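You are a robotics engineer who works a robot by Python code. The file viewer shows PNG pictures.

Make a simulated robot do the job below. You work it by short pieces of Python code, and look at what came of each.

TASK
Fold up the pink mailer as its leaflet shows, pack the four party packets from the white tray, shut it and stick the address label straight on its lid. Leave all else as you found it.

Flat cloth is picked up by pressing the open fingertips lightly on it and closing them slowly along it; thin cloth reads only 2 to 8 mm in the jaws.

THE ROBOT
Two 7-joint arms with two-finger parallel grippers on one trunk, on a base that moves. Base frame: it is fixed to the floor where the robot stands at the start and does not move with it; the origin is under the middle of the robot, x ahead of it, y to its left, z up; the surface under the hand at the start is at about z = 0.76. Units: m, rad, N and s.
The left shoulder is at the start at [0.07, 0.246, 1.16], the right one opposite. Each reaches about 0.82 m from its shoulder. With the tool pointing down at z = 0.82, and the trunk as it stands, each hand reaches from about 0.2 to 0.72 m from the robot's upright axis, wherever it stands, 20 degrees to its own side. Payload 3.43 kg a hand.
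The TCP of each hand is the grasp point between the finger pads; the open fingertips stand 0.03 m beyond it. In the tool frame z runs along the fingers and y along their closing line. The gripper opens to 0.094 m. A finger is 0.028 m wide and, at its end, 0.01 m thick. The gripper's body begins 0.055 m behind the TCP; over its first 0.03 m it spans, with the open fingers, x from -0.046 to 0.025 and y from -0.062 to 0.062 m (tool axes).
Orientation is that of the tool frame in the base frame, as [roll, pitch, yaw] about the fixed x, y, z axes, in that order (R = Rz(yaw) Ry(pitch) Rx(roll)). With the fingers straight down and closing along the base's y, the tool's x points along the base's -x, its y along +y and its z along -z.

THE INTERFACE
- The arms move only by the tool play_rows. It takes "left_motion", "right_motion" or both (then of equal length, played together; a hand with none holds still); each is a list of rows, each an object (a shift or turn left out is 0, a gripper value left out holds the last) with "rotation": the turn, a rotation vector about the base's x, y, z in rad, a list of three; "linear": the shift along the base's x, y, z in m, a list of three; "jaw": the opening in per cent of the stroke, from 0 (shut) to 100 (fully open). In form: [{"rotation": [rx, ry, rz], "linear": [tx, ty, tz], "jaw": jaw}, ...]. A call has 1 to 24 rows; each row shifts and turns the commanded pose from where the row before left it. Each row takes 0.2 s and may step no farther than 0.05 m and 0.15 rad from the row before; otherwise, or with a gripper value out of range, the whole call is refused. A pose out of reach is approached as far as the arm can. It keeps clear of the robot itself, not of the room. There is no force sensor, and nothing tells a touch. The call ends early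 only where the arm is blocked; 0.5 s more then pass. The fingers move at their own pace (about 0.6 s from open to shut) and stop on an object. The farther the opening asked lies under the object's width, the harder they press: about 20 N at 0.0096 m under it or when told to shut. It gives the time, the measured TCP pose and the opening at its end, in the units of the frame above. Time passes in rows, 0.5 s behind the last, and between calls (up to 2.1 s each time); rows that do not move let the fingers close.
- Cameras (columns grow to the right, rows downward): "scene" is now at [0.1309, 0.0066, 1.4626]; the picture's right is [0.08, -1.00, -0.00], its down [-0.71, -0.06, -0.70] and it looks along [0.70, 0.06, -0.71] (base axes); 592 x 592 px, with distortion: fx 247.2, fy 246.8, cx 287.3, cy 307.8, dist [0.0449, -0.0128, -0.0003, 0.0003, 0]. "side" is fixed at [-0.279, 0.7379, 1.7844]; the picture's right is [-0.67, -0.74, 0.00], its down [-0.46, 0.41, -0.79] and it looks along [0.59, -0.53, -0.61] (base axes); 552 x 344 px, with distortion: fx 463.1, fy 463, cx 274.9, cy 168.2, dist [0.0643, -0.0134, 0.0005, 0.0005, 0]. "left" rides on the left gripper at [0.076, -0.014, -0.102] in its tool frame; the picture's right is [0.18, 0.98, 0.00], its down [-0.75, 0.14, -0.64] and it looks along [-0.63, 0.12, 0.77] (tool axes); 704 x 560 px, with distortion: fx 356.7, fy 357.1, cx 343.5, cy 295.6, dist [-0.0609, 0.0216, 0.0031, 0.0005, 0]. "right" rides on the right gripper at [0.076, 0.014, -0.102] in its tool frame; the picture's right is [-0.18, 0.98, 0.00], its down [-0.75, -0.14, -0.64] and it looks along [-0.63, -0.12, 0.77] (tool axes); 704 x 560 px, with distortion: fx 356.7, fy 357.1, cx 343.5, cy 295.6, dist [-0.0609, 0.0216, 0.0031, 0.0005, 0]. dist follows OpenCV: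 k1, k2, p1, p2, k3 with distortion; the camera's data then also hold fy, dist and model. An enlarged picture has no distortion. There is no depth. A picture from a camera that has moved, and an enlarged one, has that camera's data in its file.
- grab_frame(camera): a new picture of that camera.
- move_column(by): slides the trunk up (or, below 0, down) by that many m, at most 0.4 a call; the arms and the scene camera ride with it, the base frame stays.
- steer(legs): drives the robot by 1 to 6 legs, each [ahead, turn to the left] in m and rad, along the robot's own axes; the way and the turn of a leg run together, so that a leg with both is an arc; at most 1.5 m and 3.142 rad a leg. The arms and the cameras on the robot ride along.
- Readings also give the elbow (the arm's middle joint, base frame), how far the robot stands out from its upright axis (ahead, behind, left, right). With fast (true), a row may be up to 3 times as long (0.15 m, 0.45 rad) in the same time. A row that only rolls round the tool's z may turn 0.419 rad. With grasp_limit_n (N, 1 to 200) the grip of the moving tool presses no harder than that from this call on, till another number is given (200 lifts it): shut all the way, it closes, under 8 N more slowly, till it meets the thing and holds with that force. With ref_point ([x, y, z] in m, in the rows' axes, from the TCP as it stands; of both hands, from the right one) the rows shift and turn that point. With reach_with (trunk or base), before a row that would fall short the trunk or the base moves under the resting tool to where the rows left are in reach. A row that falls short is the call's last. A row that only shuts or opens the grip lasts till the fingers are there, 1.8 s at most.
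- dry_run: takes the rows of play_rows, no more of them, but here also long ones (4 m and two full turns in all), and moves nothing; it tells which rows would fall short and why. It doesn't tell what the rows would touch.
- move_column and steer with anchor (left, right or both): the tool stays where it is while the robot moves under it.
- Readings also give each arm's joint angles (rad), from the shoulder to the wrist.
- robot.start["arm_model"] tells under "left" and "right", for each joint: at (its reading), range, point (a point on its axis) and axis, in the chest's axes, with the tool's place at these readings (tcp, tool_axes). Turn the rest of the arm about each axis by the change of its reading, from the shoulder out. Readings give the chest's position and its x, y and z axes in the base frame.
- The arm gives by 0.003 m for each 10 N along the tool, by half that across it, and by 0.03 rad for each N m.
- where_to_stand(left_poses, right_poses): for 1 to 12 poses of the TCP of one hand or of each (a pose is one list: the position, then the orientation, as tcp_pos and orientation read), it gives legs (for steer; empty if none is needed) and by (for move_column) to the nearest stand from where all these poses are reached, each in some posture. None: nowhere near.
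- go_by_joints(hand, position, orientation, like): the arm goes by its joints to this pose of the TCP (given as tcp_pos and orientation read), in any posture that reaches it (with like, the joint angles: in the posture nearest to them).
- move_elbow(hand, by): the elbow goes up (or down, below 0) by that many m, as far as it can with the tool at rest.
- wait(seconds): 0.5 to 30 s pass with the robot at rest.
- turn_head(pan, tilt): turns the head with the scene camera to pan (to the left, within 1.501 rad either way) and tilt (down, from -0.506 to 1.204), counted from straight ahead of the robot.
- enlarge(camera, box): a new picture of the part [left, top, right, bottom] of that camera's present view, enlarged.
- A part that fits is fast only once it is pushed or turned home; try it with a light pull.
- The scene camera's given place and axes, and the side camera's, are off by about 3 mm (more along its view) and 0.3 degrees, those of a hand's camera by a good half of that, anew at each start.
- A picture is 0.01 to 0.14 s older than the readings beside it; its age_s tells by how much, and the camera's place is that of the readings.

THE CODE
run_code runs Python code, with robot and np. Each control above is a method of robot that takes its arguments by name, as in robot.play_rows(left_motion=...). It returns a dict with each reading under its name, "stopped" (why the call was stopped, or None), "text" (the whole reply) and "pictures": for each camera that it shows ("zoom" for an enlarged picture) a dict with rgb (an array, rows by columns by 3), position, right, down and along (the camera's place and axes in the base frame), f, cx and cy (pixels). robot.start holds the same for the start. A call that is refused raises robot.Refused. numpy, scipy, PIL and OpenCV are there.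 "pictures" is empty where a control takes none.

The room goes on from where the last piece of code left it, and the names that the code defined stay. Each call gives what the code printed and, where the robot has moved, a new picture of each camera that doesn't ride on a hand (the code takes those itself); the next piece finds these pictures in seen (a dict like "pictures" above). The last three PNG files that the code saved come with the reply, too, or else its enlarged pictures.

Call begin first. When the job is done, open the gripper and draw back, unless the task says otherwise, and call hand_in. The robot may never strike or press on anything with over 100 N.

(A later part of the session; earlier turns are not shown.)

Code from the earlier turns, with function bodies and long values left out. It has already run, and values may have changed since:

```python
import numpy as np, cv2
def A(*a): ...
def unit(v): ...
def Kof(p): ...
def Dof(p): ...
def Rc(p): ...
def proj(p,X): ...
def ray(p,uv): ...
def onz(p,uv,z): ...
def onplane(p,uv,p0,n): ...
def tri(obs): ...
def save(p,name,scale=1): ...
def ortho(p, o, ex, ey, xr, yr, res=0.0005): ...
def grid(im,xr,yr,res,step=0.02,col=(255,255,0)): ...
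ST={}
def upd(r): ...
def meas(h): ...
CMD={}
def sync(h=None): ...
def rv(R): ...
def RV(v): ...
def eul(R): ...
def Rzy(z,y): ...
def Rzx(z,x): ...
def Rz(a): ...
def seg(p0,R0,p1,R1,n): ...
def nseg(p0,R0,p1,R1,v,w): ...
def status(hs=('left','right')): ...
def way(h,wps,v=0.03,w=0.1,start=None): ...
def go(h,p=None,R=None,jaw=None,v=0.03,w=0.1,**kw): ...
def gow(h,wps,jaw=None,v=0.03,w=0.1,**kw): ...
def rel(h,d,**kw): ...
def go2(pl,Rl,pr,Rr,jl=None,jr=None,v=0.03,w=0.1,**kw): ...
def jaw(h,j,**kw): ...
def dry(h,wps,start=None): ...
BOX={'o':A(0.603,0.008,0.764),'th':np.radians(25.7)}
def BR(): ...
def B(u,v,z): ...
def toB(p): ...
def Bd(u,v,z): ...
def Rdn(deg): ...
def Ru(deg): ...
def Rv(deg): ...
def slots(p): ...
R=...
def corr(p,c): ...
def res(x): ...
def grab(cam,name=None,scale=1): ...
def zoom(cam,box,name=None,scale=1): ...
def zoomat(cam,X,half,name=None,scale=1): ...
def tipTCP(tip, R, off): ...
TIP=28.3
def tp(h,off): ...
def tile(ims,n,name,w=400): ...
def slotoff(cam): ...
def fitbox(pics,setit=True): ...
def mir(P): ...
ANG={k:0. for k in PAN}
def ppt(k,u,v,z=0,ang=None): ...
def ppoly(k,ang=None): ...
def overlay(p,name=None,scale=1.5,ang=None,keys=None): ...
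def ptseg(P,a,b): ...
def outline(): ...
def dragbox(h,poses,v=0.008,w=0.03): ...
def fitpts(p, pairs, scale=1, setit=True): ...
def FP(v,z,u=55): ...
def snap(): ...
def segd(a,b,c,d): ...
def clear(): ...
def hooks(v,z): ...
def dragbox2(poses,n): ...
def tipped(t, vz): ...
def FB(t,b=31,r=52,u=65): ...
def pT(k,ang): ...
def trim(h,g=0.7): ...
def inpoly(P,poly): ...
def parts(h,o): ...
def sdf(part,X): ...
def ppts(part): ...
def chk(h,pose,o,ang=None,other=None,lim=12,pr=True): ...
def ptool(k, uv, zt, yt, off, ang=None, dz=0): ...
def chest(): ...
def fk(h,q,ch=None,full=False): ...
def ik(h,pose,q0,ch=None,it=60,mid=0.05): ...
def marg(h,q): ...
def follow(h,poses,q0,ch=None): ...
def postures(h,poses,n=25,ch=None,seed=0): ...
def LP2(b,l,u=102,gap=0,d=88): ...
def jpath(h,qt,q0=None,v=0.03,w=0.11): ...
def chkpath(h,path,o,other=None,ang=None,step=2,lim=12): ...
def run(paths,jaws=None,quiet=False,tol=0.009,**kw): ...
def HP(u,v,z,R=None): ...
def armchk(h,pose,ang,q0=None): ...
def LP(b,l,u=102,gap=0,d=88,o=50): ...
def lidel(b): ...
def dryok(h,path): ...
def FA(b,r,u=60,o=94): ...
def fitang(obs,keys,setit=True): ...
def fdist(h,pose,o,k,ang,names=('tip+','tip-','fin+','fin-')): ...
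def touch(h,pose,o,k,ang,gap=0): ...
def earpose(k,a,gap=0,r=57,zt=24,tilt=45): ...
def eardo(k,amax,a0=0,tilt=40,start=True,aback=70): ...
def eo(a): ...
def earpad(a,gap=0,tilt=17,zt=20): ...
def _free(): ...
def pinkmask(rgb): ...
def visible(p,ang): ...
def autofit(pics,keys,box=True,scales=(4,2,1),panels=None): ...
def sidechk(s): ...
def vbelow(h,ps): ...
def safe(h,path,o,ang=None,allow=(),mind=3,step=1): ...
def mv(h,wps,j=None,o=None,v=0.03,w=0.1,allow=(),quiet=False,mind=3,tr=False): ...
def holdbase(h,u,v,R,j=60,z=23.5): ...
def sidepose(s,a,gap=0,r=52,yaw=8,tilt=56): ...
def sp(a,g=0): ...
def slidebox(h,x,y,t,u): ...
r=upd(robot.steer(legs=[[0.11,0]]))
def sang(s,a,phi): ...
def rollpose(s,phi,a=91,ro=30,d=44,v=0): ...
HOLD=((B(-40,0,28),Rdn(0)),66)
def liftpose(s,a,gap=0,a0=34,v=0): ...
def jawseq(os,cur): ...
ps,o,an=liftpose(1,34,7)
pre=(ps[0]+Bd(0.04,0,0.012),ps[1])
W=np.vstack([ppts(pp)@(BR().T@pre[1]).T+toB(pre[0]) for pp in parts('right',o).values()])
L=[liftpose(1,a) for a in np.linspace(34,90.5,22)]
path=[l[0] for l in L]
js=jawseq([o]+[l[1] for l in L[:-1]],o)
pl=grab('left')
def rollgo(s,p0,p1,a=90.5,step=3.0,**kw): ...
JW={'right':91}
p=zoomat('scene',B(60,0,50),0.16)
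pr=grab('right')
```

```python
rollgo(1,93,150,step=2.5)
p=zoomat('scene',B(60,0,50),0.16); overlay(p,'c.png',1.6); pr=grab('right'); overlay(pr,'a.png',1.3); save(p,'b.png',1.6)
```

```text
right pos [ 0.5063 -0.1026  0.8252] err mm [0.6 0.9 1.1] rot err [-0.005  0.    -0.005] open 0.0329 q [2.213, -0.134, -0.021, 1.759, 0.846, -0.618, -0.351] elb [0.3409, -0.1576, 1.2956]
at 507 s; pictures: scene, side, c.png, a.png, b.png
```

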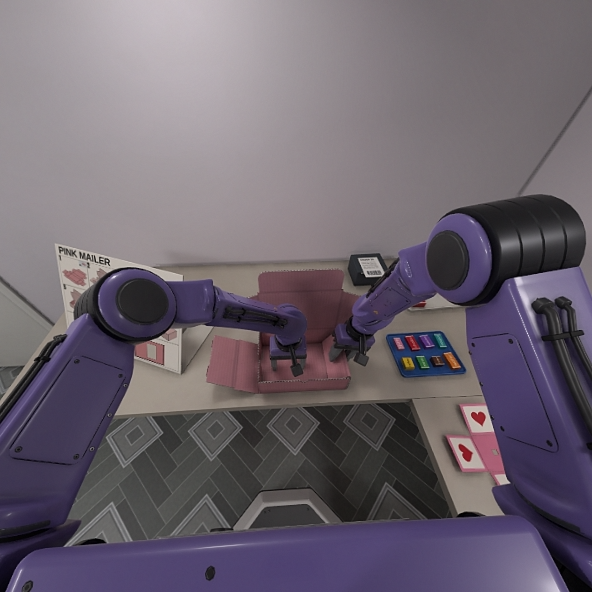

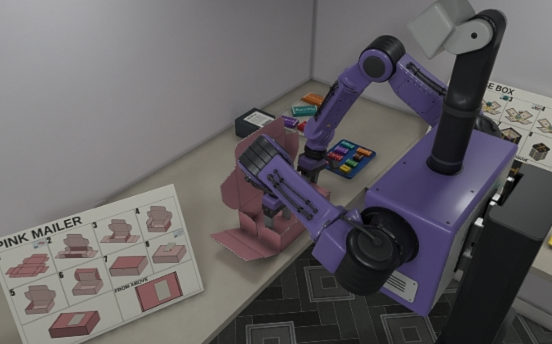

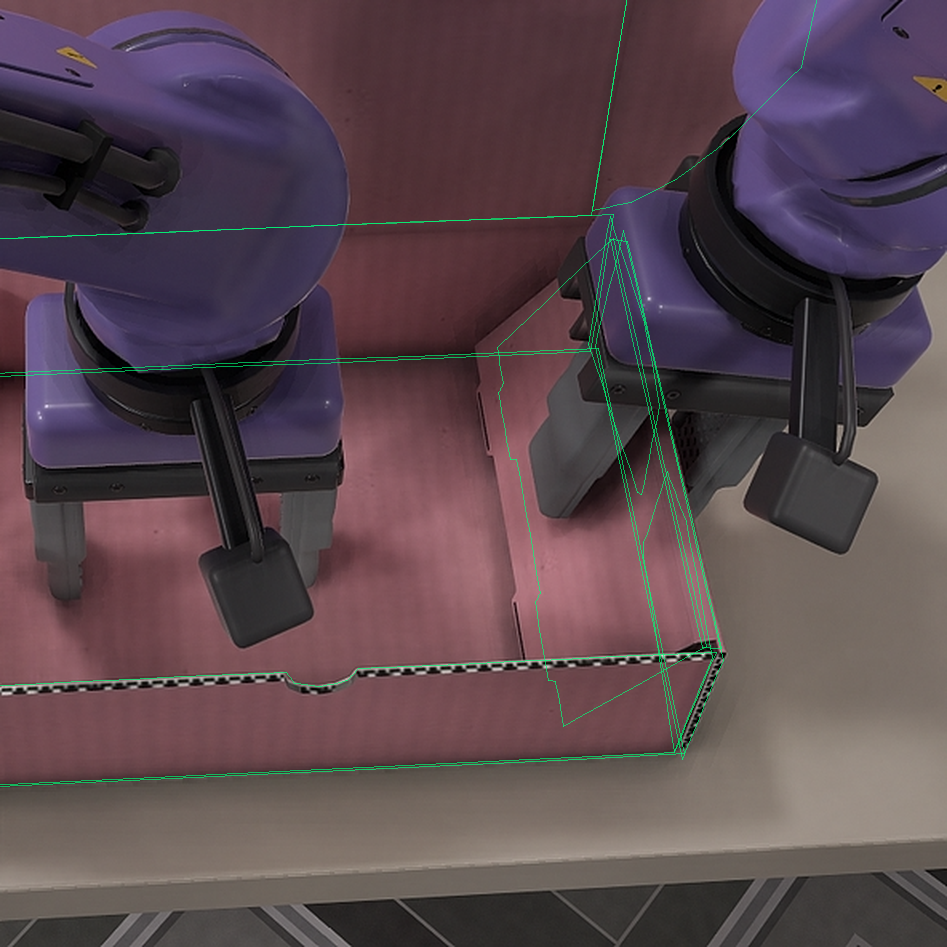

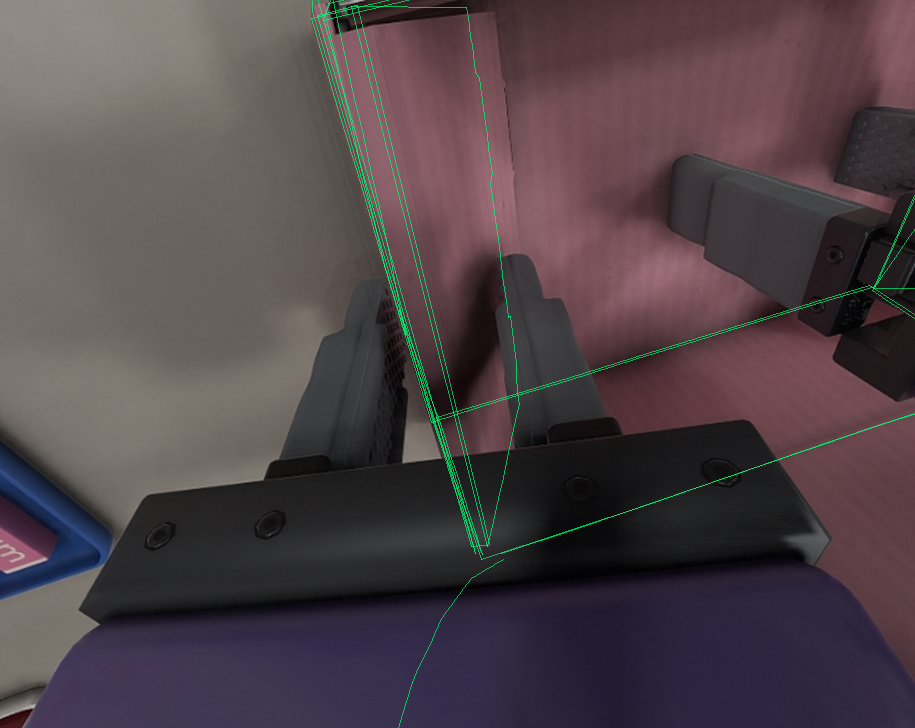

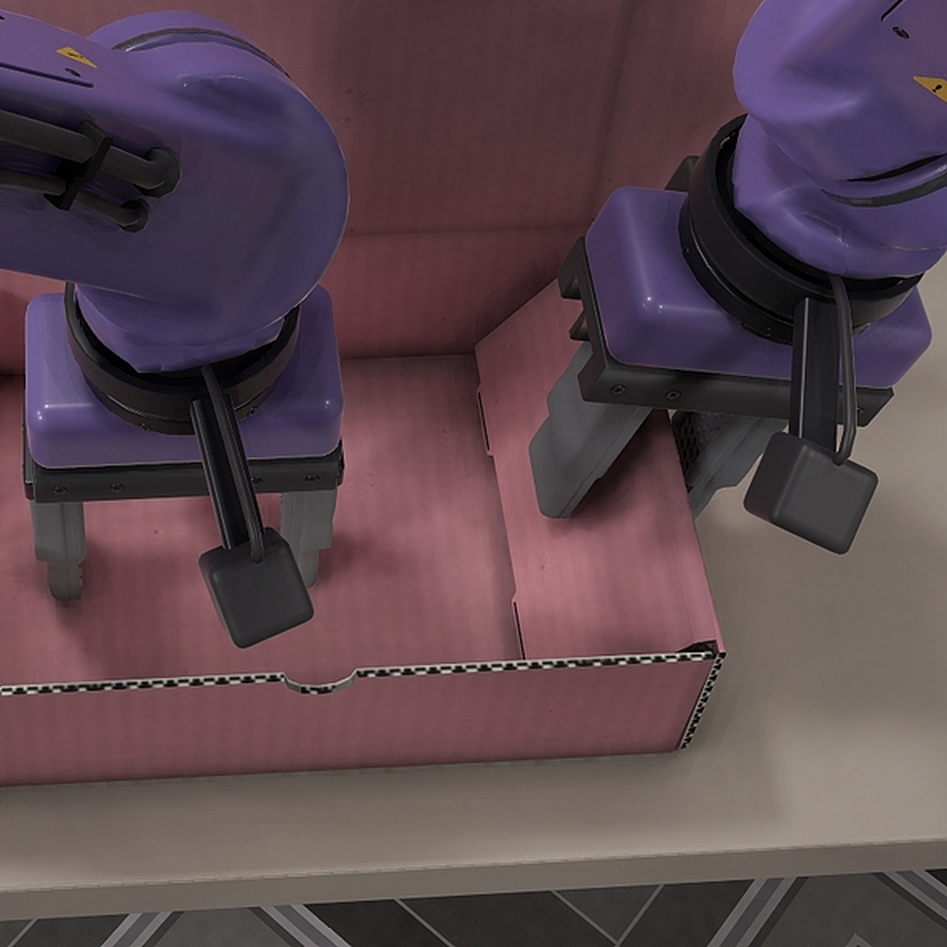

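```python
rollgo(1,150,178,step=2.0)
p1=zoomat('scene',B(90,0,30),0.11,'a.png',1.6)
jaw('right',0); print(tp('right',(0,0,TIP)))
p=zoomat('scene',B(90,0,30),0.11,'b.png',1.6); pr=grab('right','c.png',1.3)
```

```text
right pos [ 0.5065 -0.102   0.8241] err mm [0.2 5.2 3.1] rot err [ 0.02   0.001 -0.001] open 0.0235 q [2.229, -0.223, 0.021, 1.749, 0.471, -0.559, 0.042] elb [0.3295, -0.1318, 1.2965]
right pos [ 0.5065 -0.102   0.8241] err mm [0.2 5.2 3.1] rot err [ 0.02   0.001 -0.001] open 0.0235 q [2.229, -0.223, 0.021, 1.749, 0.471, -0.559, 0.042] elb [0.3295, -0.1318, 1.2965]
[113.6   1.   32. ]
at 511 s; pictures: scene, side, a.png, b.png, c.png
```

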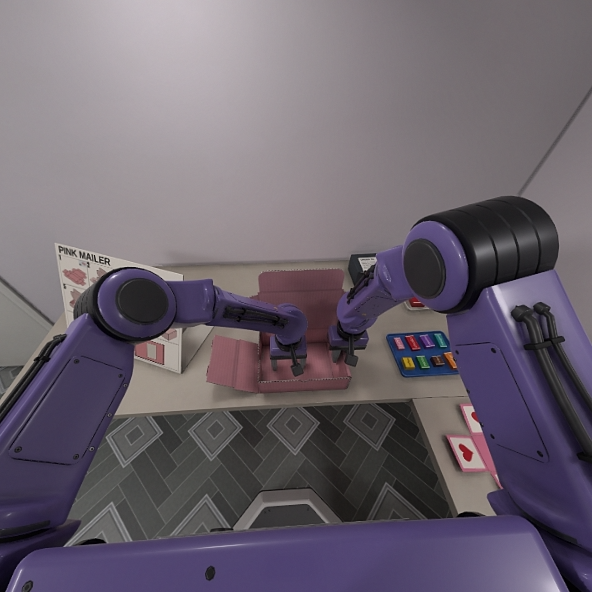

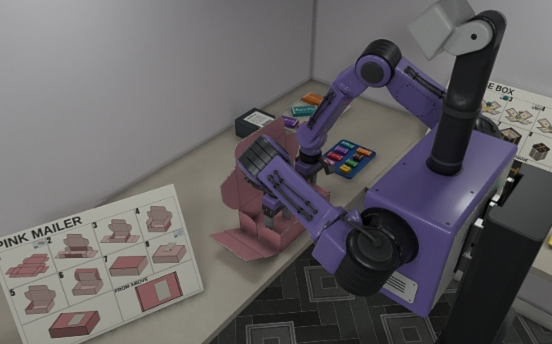

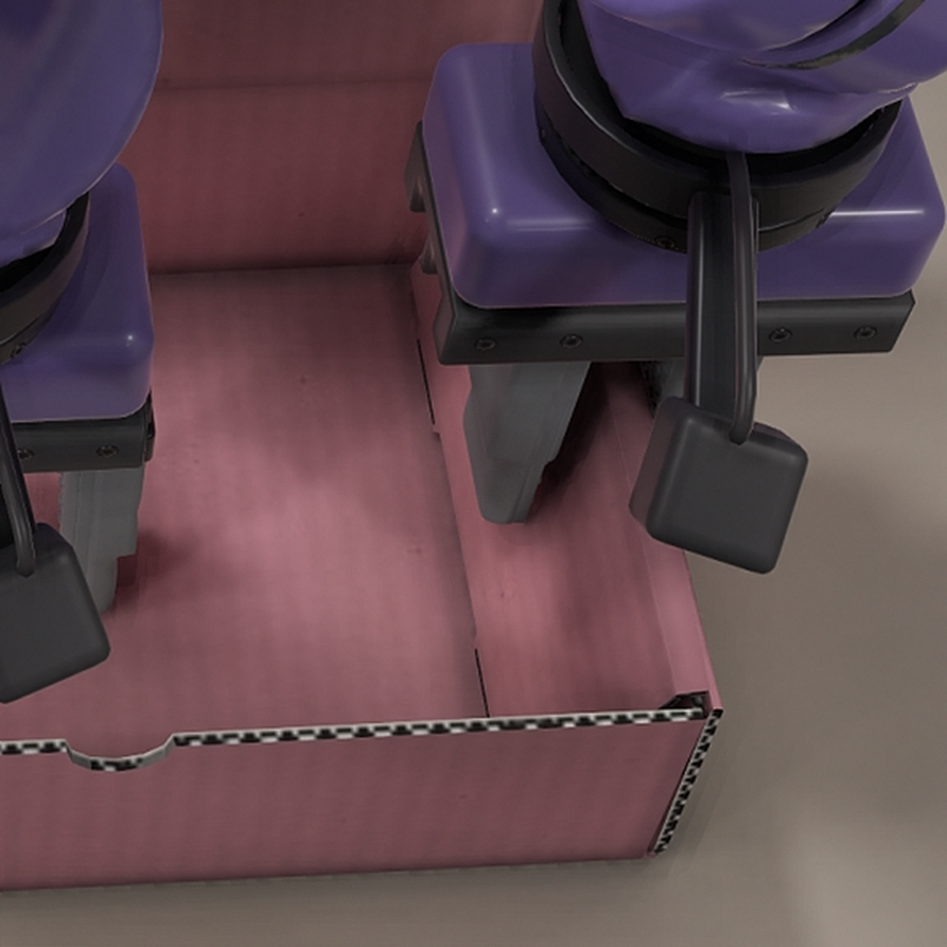

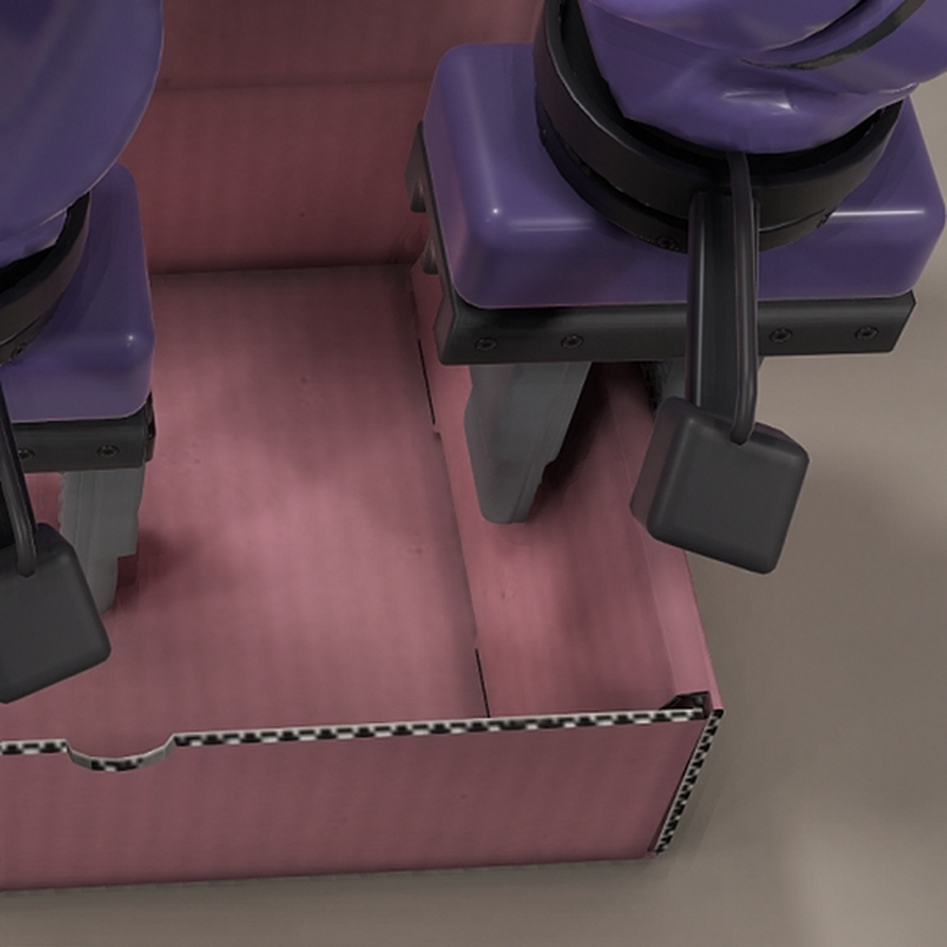

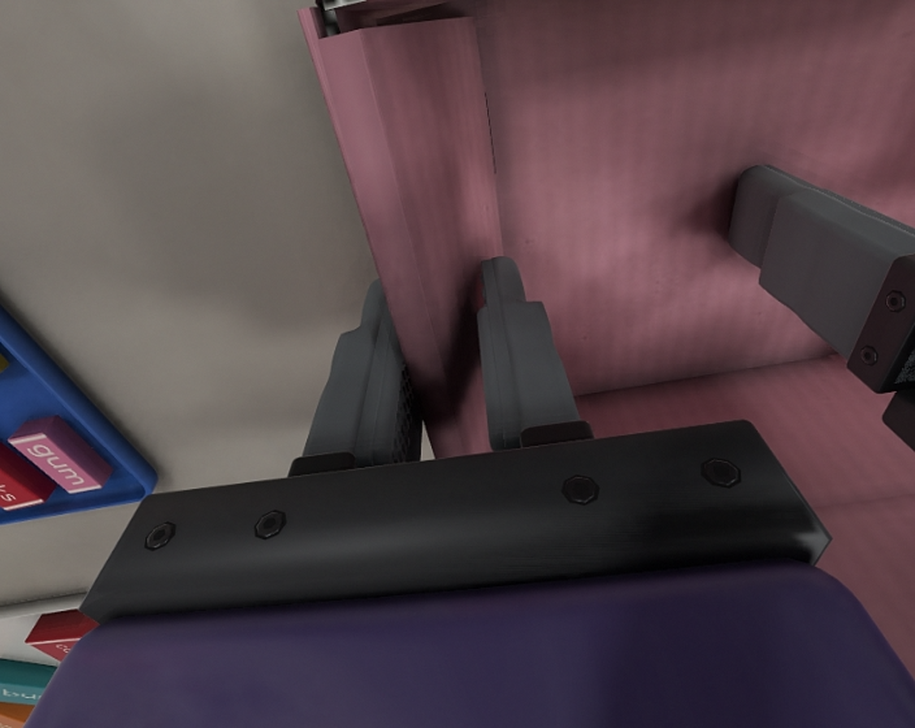

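```python
R0=CMD['right'][1]
def rp(u,z,T): 
    R=Rv(T)@Rdn(0); return (tipTCP(B(u,0,z),R,(0,0,TIP)),R)
for u,z,T in [(115,32,1.5),(115.5,34,3),(116.5,36,4)]:
    go('right',*rp(u,z,T),v=0.001,w=0.01,quiet=True); print(ST['right_opening'],tp('right',(0,0,TIP)),tp('left',(0,0,TIP)))
    if ST['right_opening']<0.017: break
p=zoomat('scene',B(90,0,30),0.11,'b.png',1.6); pr=grab('right','c.png',1.3)
```

```text
0.023 [113.6   1.   32.1] [-38.4  -0.1  -0.2]
0.0199 [113.7  -0.3  33.7] [-38.3  -0.2   0.2]
0.0182 [115.1   0.9  34.8] [-38.6  -0.    2.1]
at 516 s; pictures: scene, side, b.png, c.png
```

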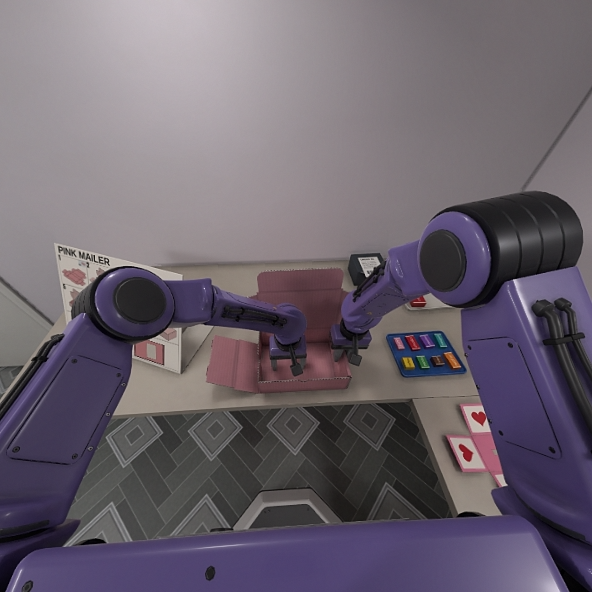

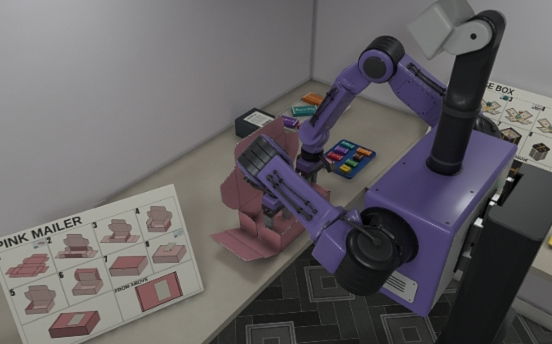

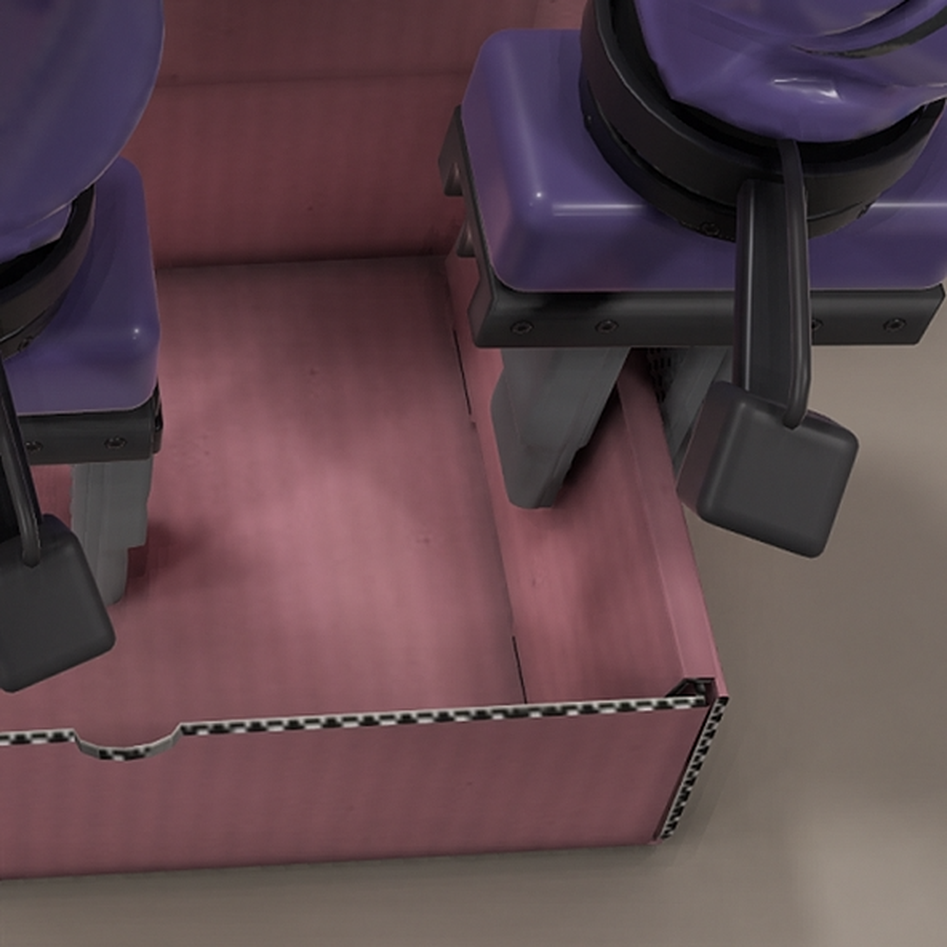

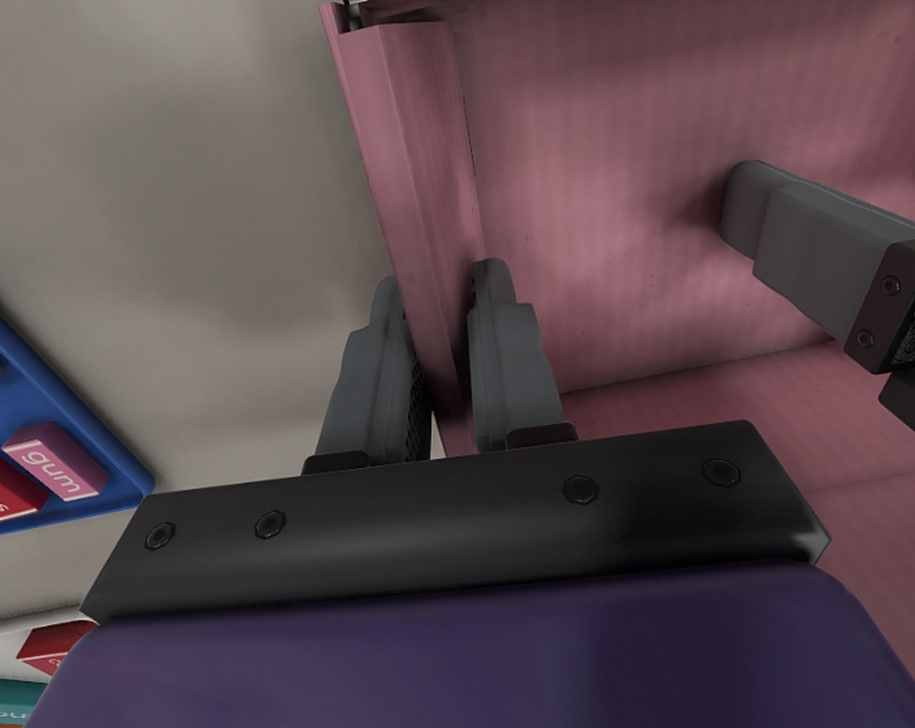

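```python
import inspect
status()
print(ANG, BOX)
p=zoomat('right',B(115,0,10),0.09,'a.png')
p2=zoomat('left',B(110,0,20),0.10,'b.png')
p3=zoomat('scene',B(60,0,20),0.2,'c.png')
```

```text
left pos [0.4829 0.0494 0.7942] err mm [-0.5 -0.2  7.9] rot err [-0.008 -0.006 -0.004] open 0.0701 q [1.84, -0.117, 0.695, 1.358, -0.707, -0.937, 1.339] elb [0.3134, 0.2437, 1.2031]
right pos [ 0.5067 -0.1047  0.8269] err mm [ 0.6  1.5 -1.2] rot err [ 0.002 -0.003 -0.001] open 0.0182 q [2.241, -0.168, 0.033, 1.765, 0.468, -0.55, 0.003] elb [0.3321, -0.1487, 1.2992]
{'base': 0.0, 'front': np.float64(90.36682430750004), 'back': np.float64(80.84693164228301), 'lid': np.float64(0.634027856916567), 'tuck': 0.0, 'eFR': np.float64(86.94443466134052), 'eBR': np.float64(87.29742420453472), 'wR': 0.0, 'oR': 90.5, 'sR': 89.0, 'iR': 89.0, 'eFL': np.float64(89.48789929036982), 'eBL': np.float64(87.7237211288517), 'wL': 0.0, 'oL': np.float64(30.744607808500515), 'sL': 0, 'iL': 0.0, 'tip': 0} {'o': array([0.4888, 0.011 , 0.7638]), 'th': np.float64(0.14715606326116187)}
at 516 s; pictures: a.png, b.png, c.png
```

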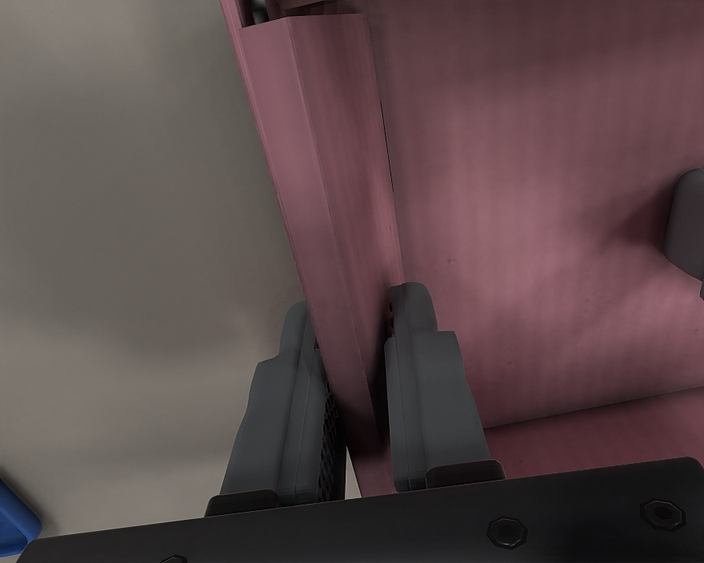

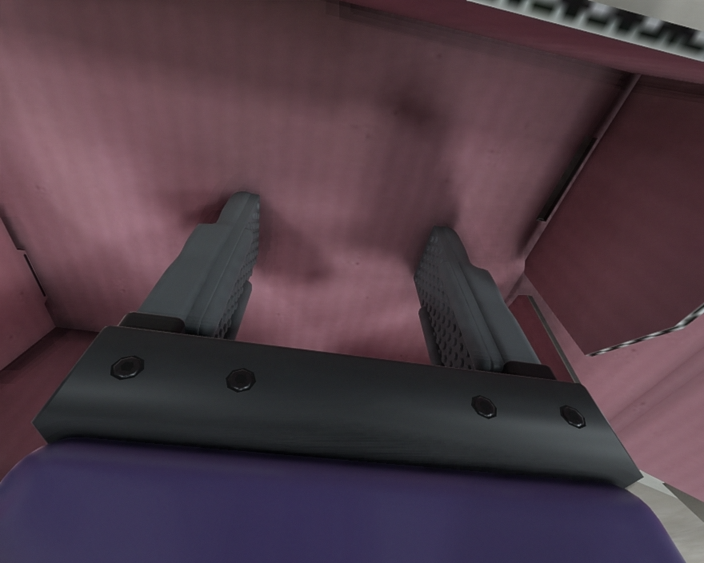

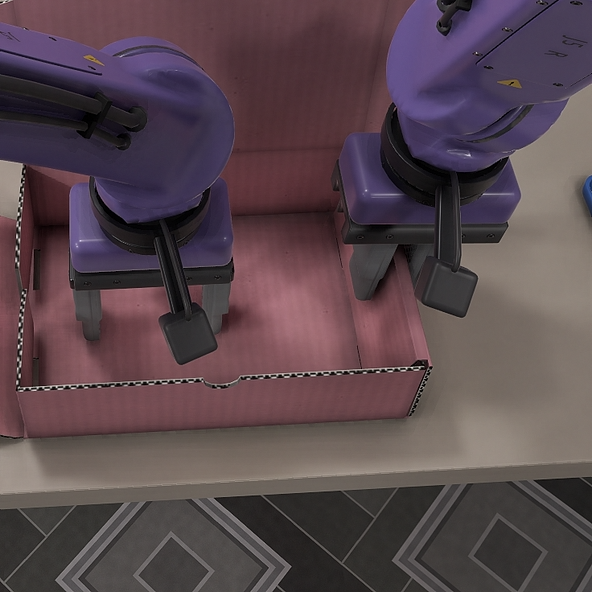

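```python
pl=grab('left'); pr=grab('right')
print(proj(pl,B(116.8,41.7,0)),proj(pr,B(116.8,-41.7,0)))
def zz(cam,p,X,h,name):
    c=proj(p,X); c=np.ravel(c)
    x0=max(0,min(704-2*h,c[0]-h)); y0=max(0,min(560-2*h,c[1]-h))
    return zoom(cam,[int(x0),int(y0),int(x0+2*h),int(y0+2*h)],name)
z1=zz('left',pl,B(116.8,41.7,0),70,'a.png')
z2=zz('right',pr,B(116.8,-41.7,0),70,'b.png')
overlay(z1,'c.png',1)
```

```text
[[ -6.8359 256.9095]] [[312.7328 107.0317]]
at 516 s; pictures: a.png, b.png, c.png
```

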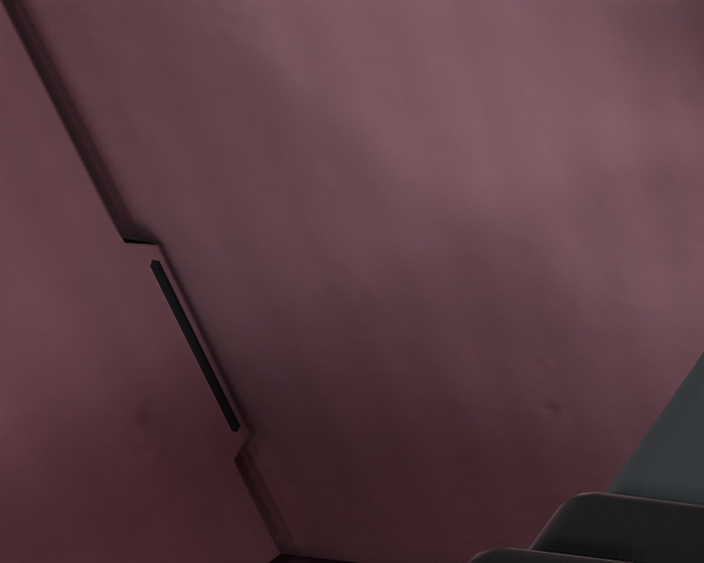

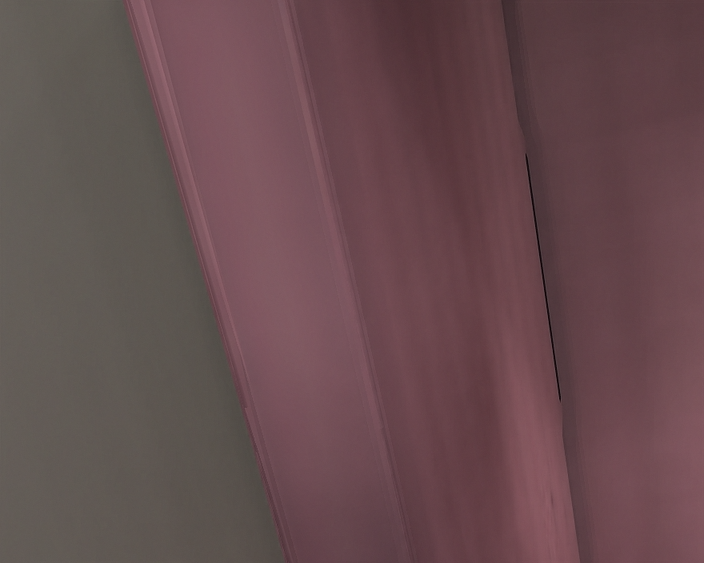

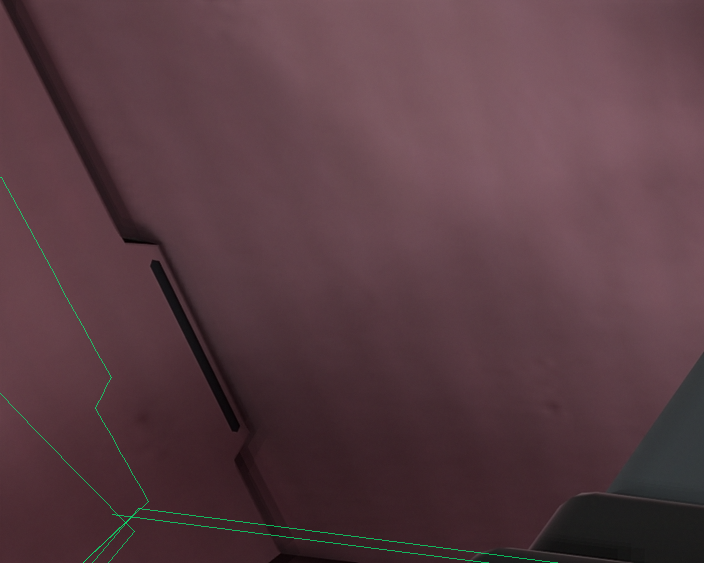

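```python
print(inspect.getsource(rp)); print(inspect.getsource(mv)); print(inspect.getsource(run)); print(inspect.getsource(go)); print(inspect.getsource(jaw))
p,R=rp(116.0,35,0)
go('right',p,R,jaw=25,v=0.002,w=0.02)
jaw('right',34)
status()
pl=grab('left'); pr=grab('right')
z1=zz('left',pl,B(110,41.7,0),70,'a.png')
z2=zoomat('right',B(115,0,10),0.09,'b.png')
```

```text
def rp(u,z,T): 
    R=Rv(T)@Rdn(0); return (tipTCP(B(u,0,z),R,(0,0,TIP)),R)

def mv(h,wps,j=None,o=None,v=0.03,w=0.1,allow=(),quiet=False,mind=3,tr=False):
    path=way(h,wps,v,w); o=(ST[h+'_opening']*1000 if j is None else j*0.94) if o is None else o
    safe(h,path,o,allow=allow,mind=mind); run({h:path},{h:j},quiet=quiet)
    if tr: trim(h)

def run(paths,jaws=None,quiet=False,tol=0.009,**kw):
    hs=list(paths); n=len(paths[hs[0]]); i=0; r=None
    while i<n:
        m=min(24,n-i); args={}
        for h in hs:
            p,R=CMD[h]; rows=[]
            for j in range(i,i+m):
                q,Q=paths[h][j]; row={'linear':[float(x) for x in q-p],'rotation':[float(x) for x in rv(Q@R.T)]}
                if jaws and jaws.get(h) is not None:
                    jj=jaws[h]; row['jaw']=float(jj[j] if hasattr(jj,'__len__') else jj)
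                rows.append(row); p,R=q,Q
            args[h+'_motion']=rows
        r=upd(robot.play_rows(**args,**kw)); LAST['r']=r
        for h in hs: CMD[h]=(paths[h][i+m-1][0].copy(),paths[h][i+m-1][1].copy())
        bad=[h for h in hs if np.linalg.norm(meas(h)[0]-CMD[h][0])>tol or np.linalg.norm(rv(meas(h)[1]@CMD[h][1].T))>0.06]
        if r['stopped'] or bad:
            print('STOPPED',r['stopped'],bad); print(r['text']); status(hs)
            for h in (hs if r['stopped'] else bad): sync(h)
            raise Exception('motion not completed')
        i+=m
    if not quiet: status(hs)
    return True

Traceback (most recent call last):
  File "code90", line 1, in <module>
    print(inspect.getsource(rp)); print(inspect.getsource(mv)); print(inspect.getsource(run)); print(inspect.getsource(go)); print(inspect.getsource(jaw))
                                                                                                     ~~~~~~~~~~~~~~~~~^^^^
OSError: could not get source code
at 516 s; pictures: none, as the robot has not moved
```

```python
p,R=rp(116.0,35,0)
go('right',p,R,jaw=25,v=0.002,w=0.02)
jaw('right',34)
status()
pl=grab('left'); pr=grab('right')
z1=zz('left',pl,B(110,41.7,0),70,'a.png')
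z2=zoomat('right',B(115,0,10),0.09,'b.png')
```

```text
right pos [ 0.5072 -0.1017  0.8293] err mm [1.4 2.  2.2] rot err [-0.005 -0.005 -0.005] open 0.024 q [2.246, -0.257, 0.017, 1.756, 0.449, -0.571, 0.094] elb [0.327, -0.1265, 1.2969]
right pos [ 0.5057 -0.1028  0.827 ] err mm [-0.1  0.9 -0.1] rot err [-0.003 -0.006 -0.005] open 0.0322 q [2.244, -0.257, 0.017, 1.756, 0.449, -0.565, 0.093] elb [0.3244, -0.125, 1.2981]
left pos [0.482  0.0481 0.7914] err mm [-1.4 -1.5  5.1] rot err [ 0.001 -0.005 -0.005] open 0.0704 q [1.838, -0.124, 0.693, 1.351, -0.705, -0.946, 1.342] elb [0.3162, 0.2427, 1.2011]
right pos [ 0.5057 -0.1028  0.827 ] err mm [-0.1  0.9 -0.1] rot err [-0.003 -0.006 -0.005] open 0.0322 q [2.244, -0.257, 0.017, 1.756, 0.449, -0.565, 0.093] elb [0.3244, -0.125, 1.2981]
at 518 s; pictures: scene, side, a.png, b.png
```

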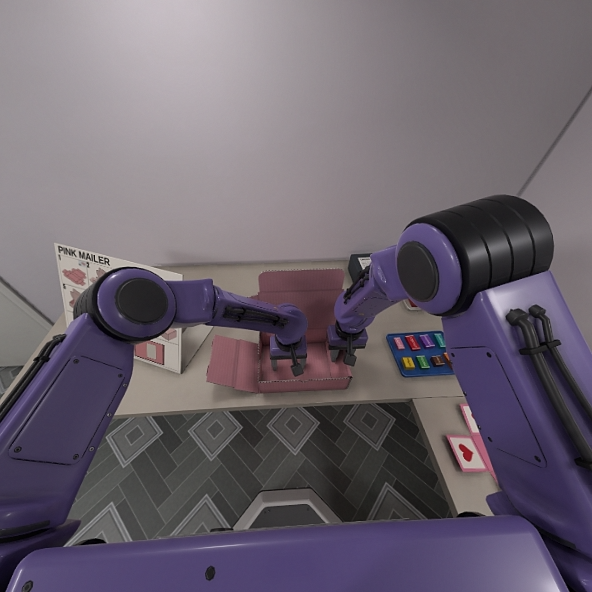

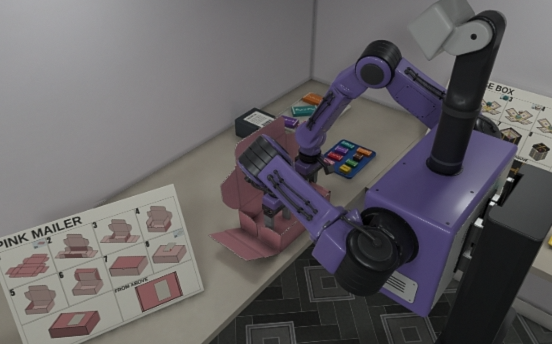

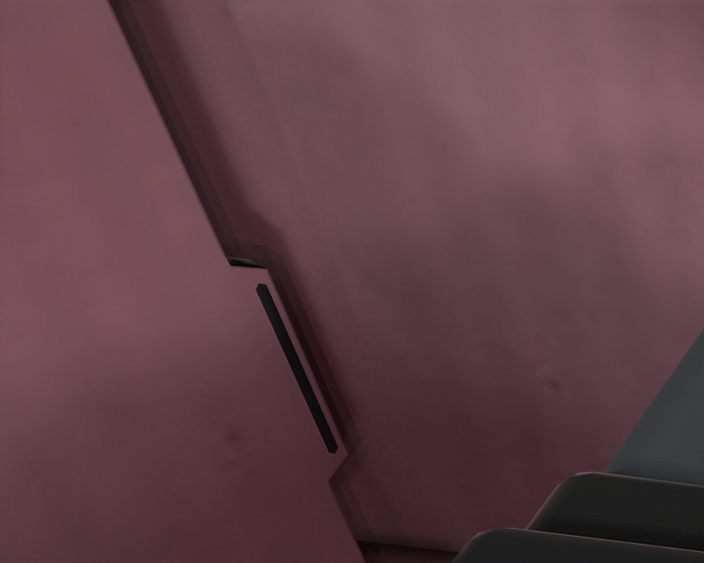

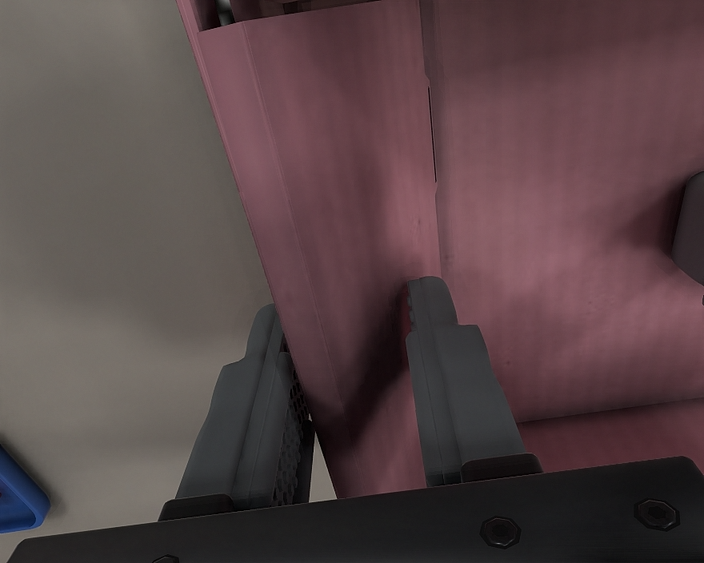

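```python
wp=[rp(116+(110.5-116)*t,35+(15-35)*t,0) for t in np.linspace(0,1,9)[1:]]
js=[34,34,37.5,37.5,37.5,41,41,41]
run({'right':wp},{'right':js})
status()
pl=grab('left'); pr=grab('right')
z1=zz('left',pl,B(100,41.7,0),70,'a.png')
z2=zoomat('right',B(115,0,10),0.09,'b.png')
z3=zoomat('scene',B(100,0,20),0.12,'c.png')
```

```text
right pos [ 0.5039 -0.0971  0.8076] err mm [-1.1  1.2  0.5] rot err [-0.001 -0.002 -0.006] open 0.0384 q [2.182, -0.246, 0.03, 1.721, 0.396, -0.531, 0.126] elb [0.3358, -0.1258, 1.2858]
left pos [0.482  0.0481 0.7914] err mm [-1.4 -1.5  5.1] rot err [ 0.001 -0.005 -0.005] open 0.0704 q [1.836, -0.124, 0.691, 1.349, -0.705, -0.944, 1.342] elb [0.3162, 0.2427, 1.2011]
right pos [ 0.5039 -0.0971  0.8076] err mm [-1.1  1.2  0.5] rot err [-0.001 -0.002 -0.006] open 0.0384 q [2.182, -0.246, 0.03, 1.721, 0.396, -0.531, 0.126] elb [0.3358, -0.1258, 1.2858]
at 520 s; pictures: scene, side, a.png, b.png, c.png
```

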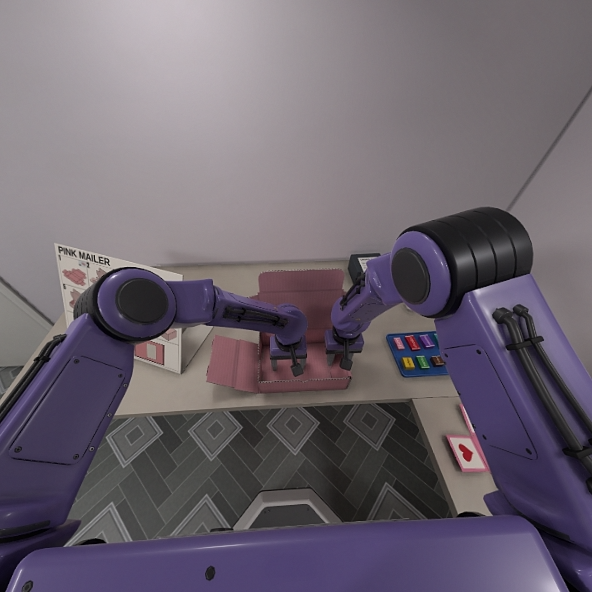

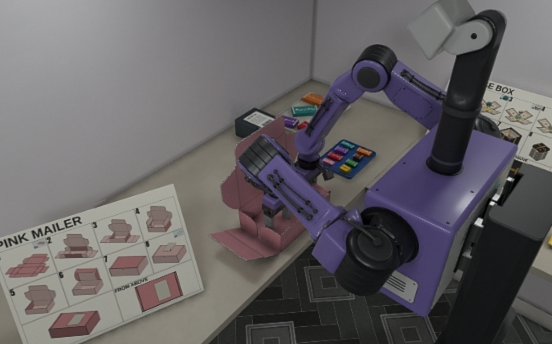

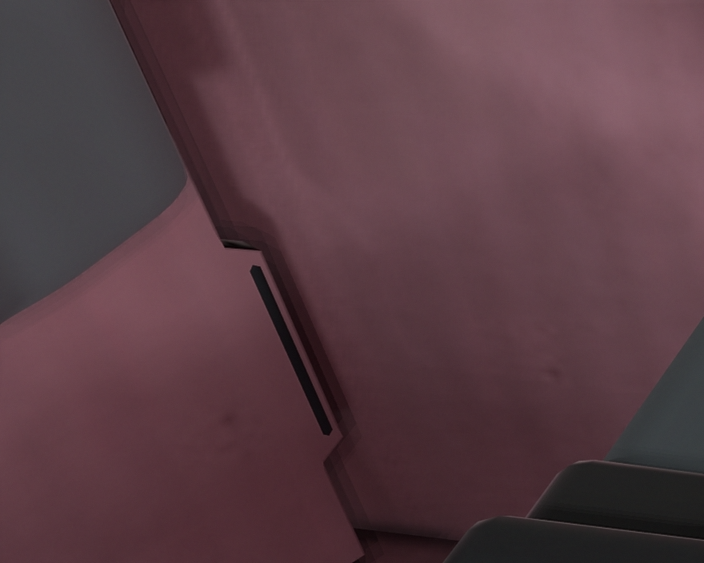

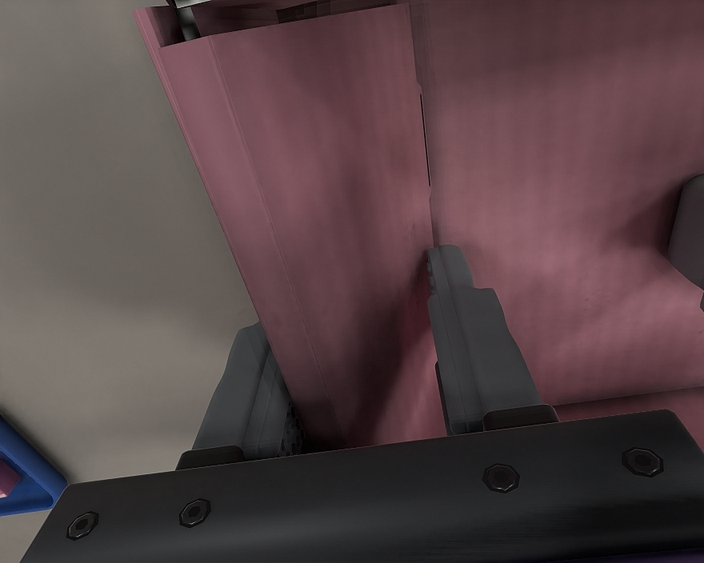

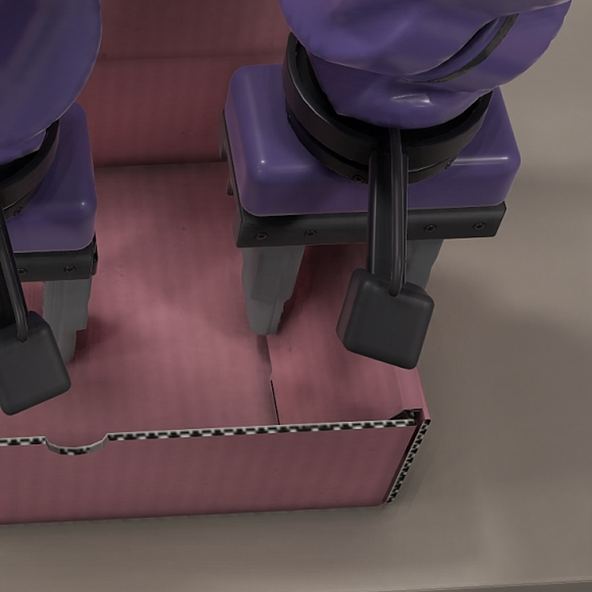

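```python
ops=[34,30,26,22,18,14]
wp=[];js=[]
for k,o in enumerate(ops):
    for _ in range(2):
        wp.append(rp(128-o/2,15+k*0.3,0)); js.append(o/0.94)
run({'right':wp},{'right':js})
status()
pl=grab('left'); pr=grab('right')
z1=zz('left',pl,B(116,41.7,0),70,'a.png')
z2=zoomat('right',B(115,0,10),0.09,'b.png')
z3=zoomat('scene',B(100,0,20),0.12,'c.png')
```

```text
right pos [ 0.5063 -0.1046  0.8081] err mm [-0.2  4.1 -0.5] rot err [ 0.012 -0.001 -0.001] open 0.0209 q [2.185, -0.209, 0.028, 1.73, 0.387, -0.524, 0.096] elb [0.3376, -0.139, 1.2871]
left pos [0.4822 0.0481 0.7914] err mm [-1.2 -1.5  5.1] rot err [ 0.001 -0.004 -0.005] open 0.0704 q [1.836, -0.126, 0.691, 1.347, -0.705, -0.944, 1.344] elb [0.3151, 0.2381, 1.2022]
right pos [ 0.5063 -0.1046  0.8081] err mm [-0.2  4.1 -0.5] rot err [ 0.012 -0.001 -0.001] open 0.0209 q [2.185, -0.209, 0.028, 1.73, 0.387, -0.524, 0.096] elb [0.3376, -0.139, 1.2871]
at 524 s; pictures: scene, side, a.png, b.png, c.png
```

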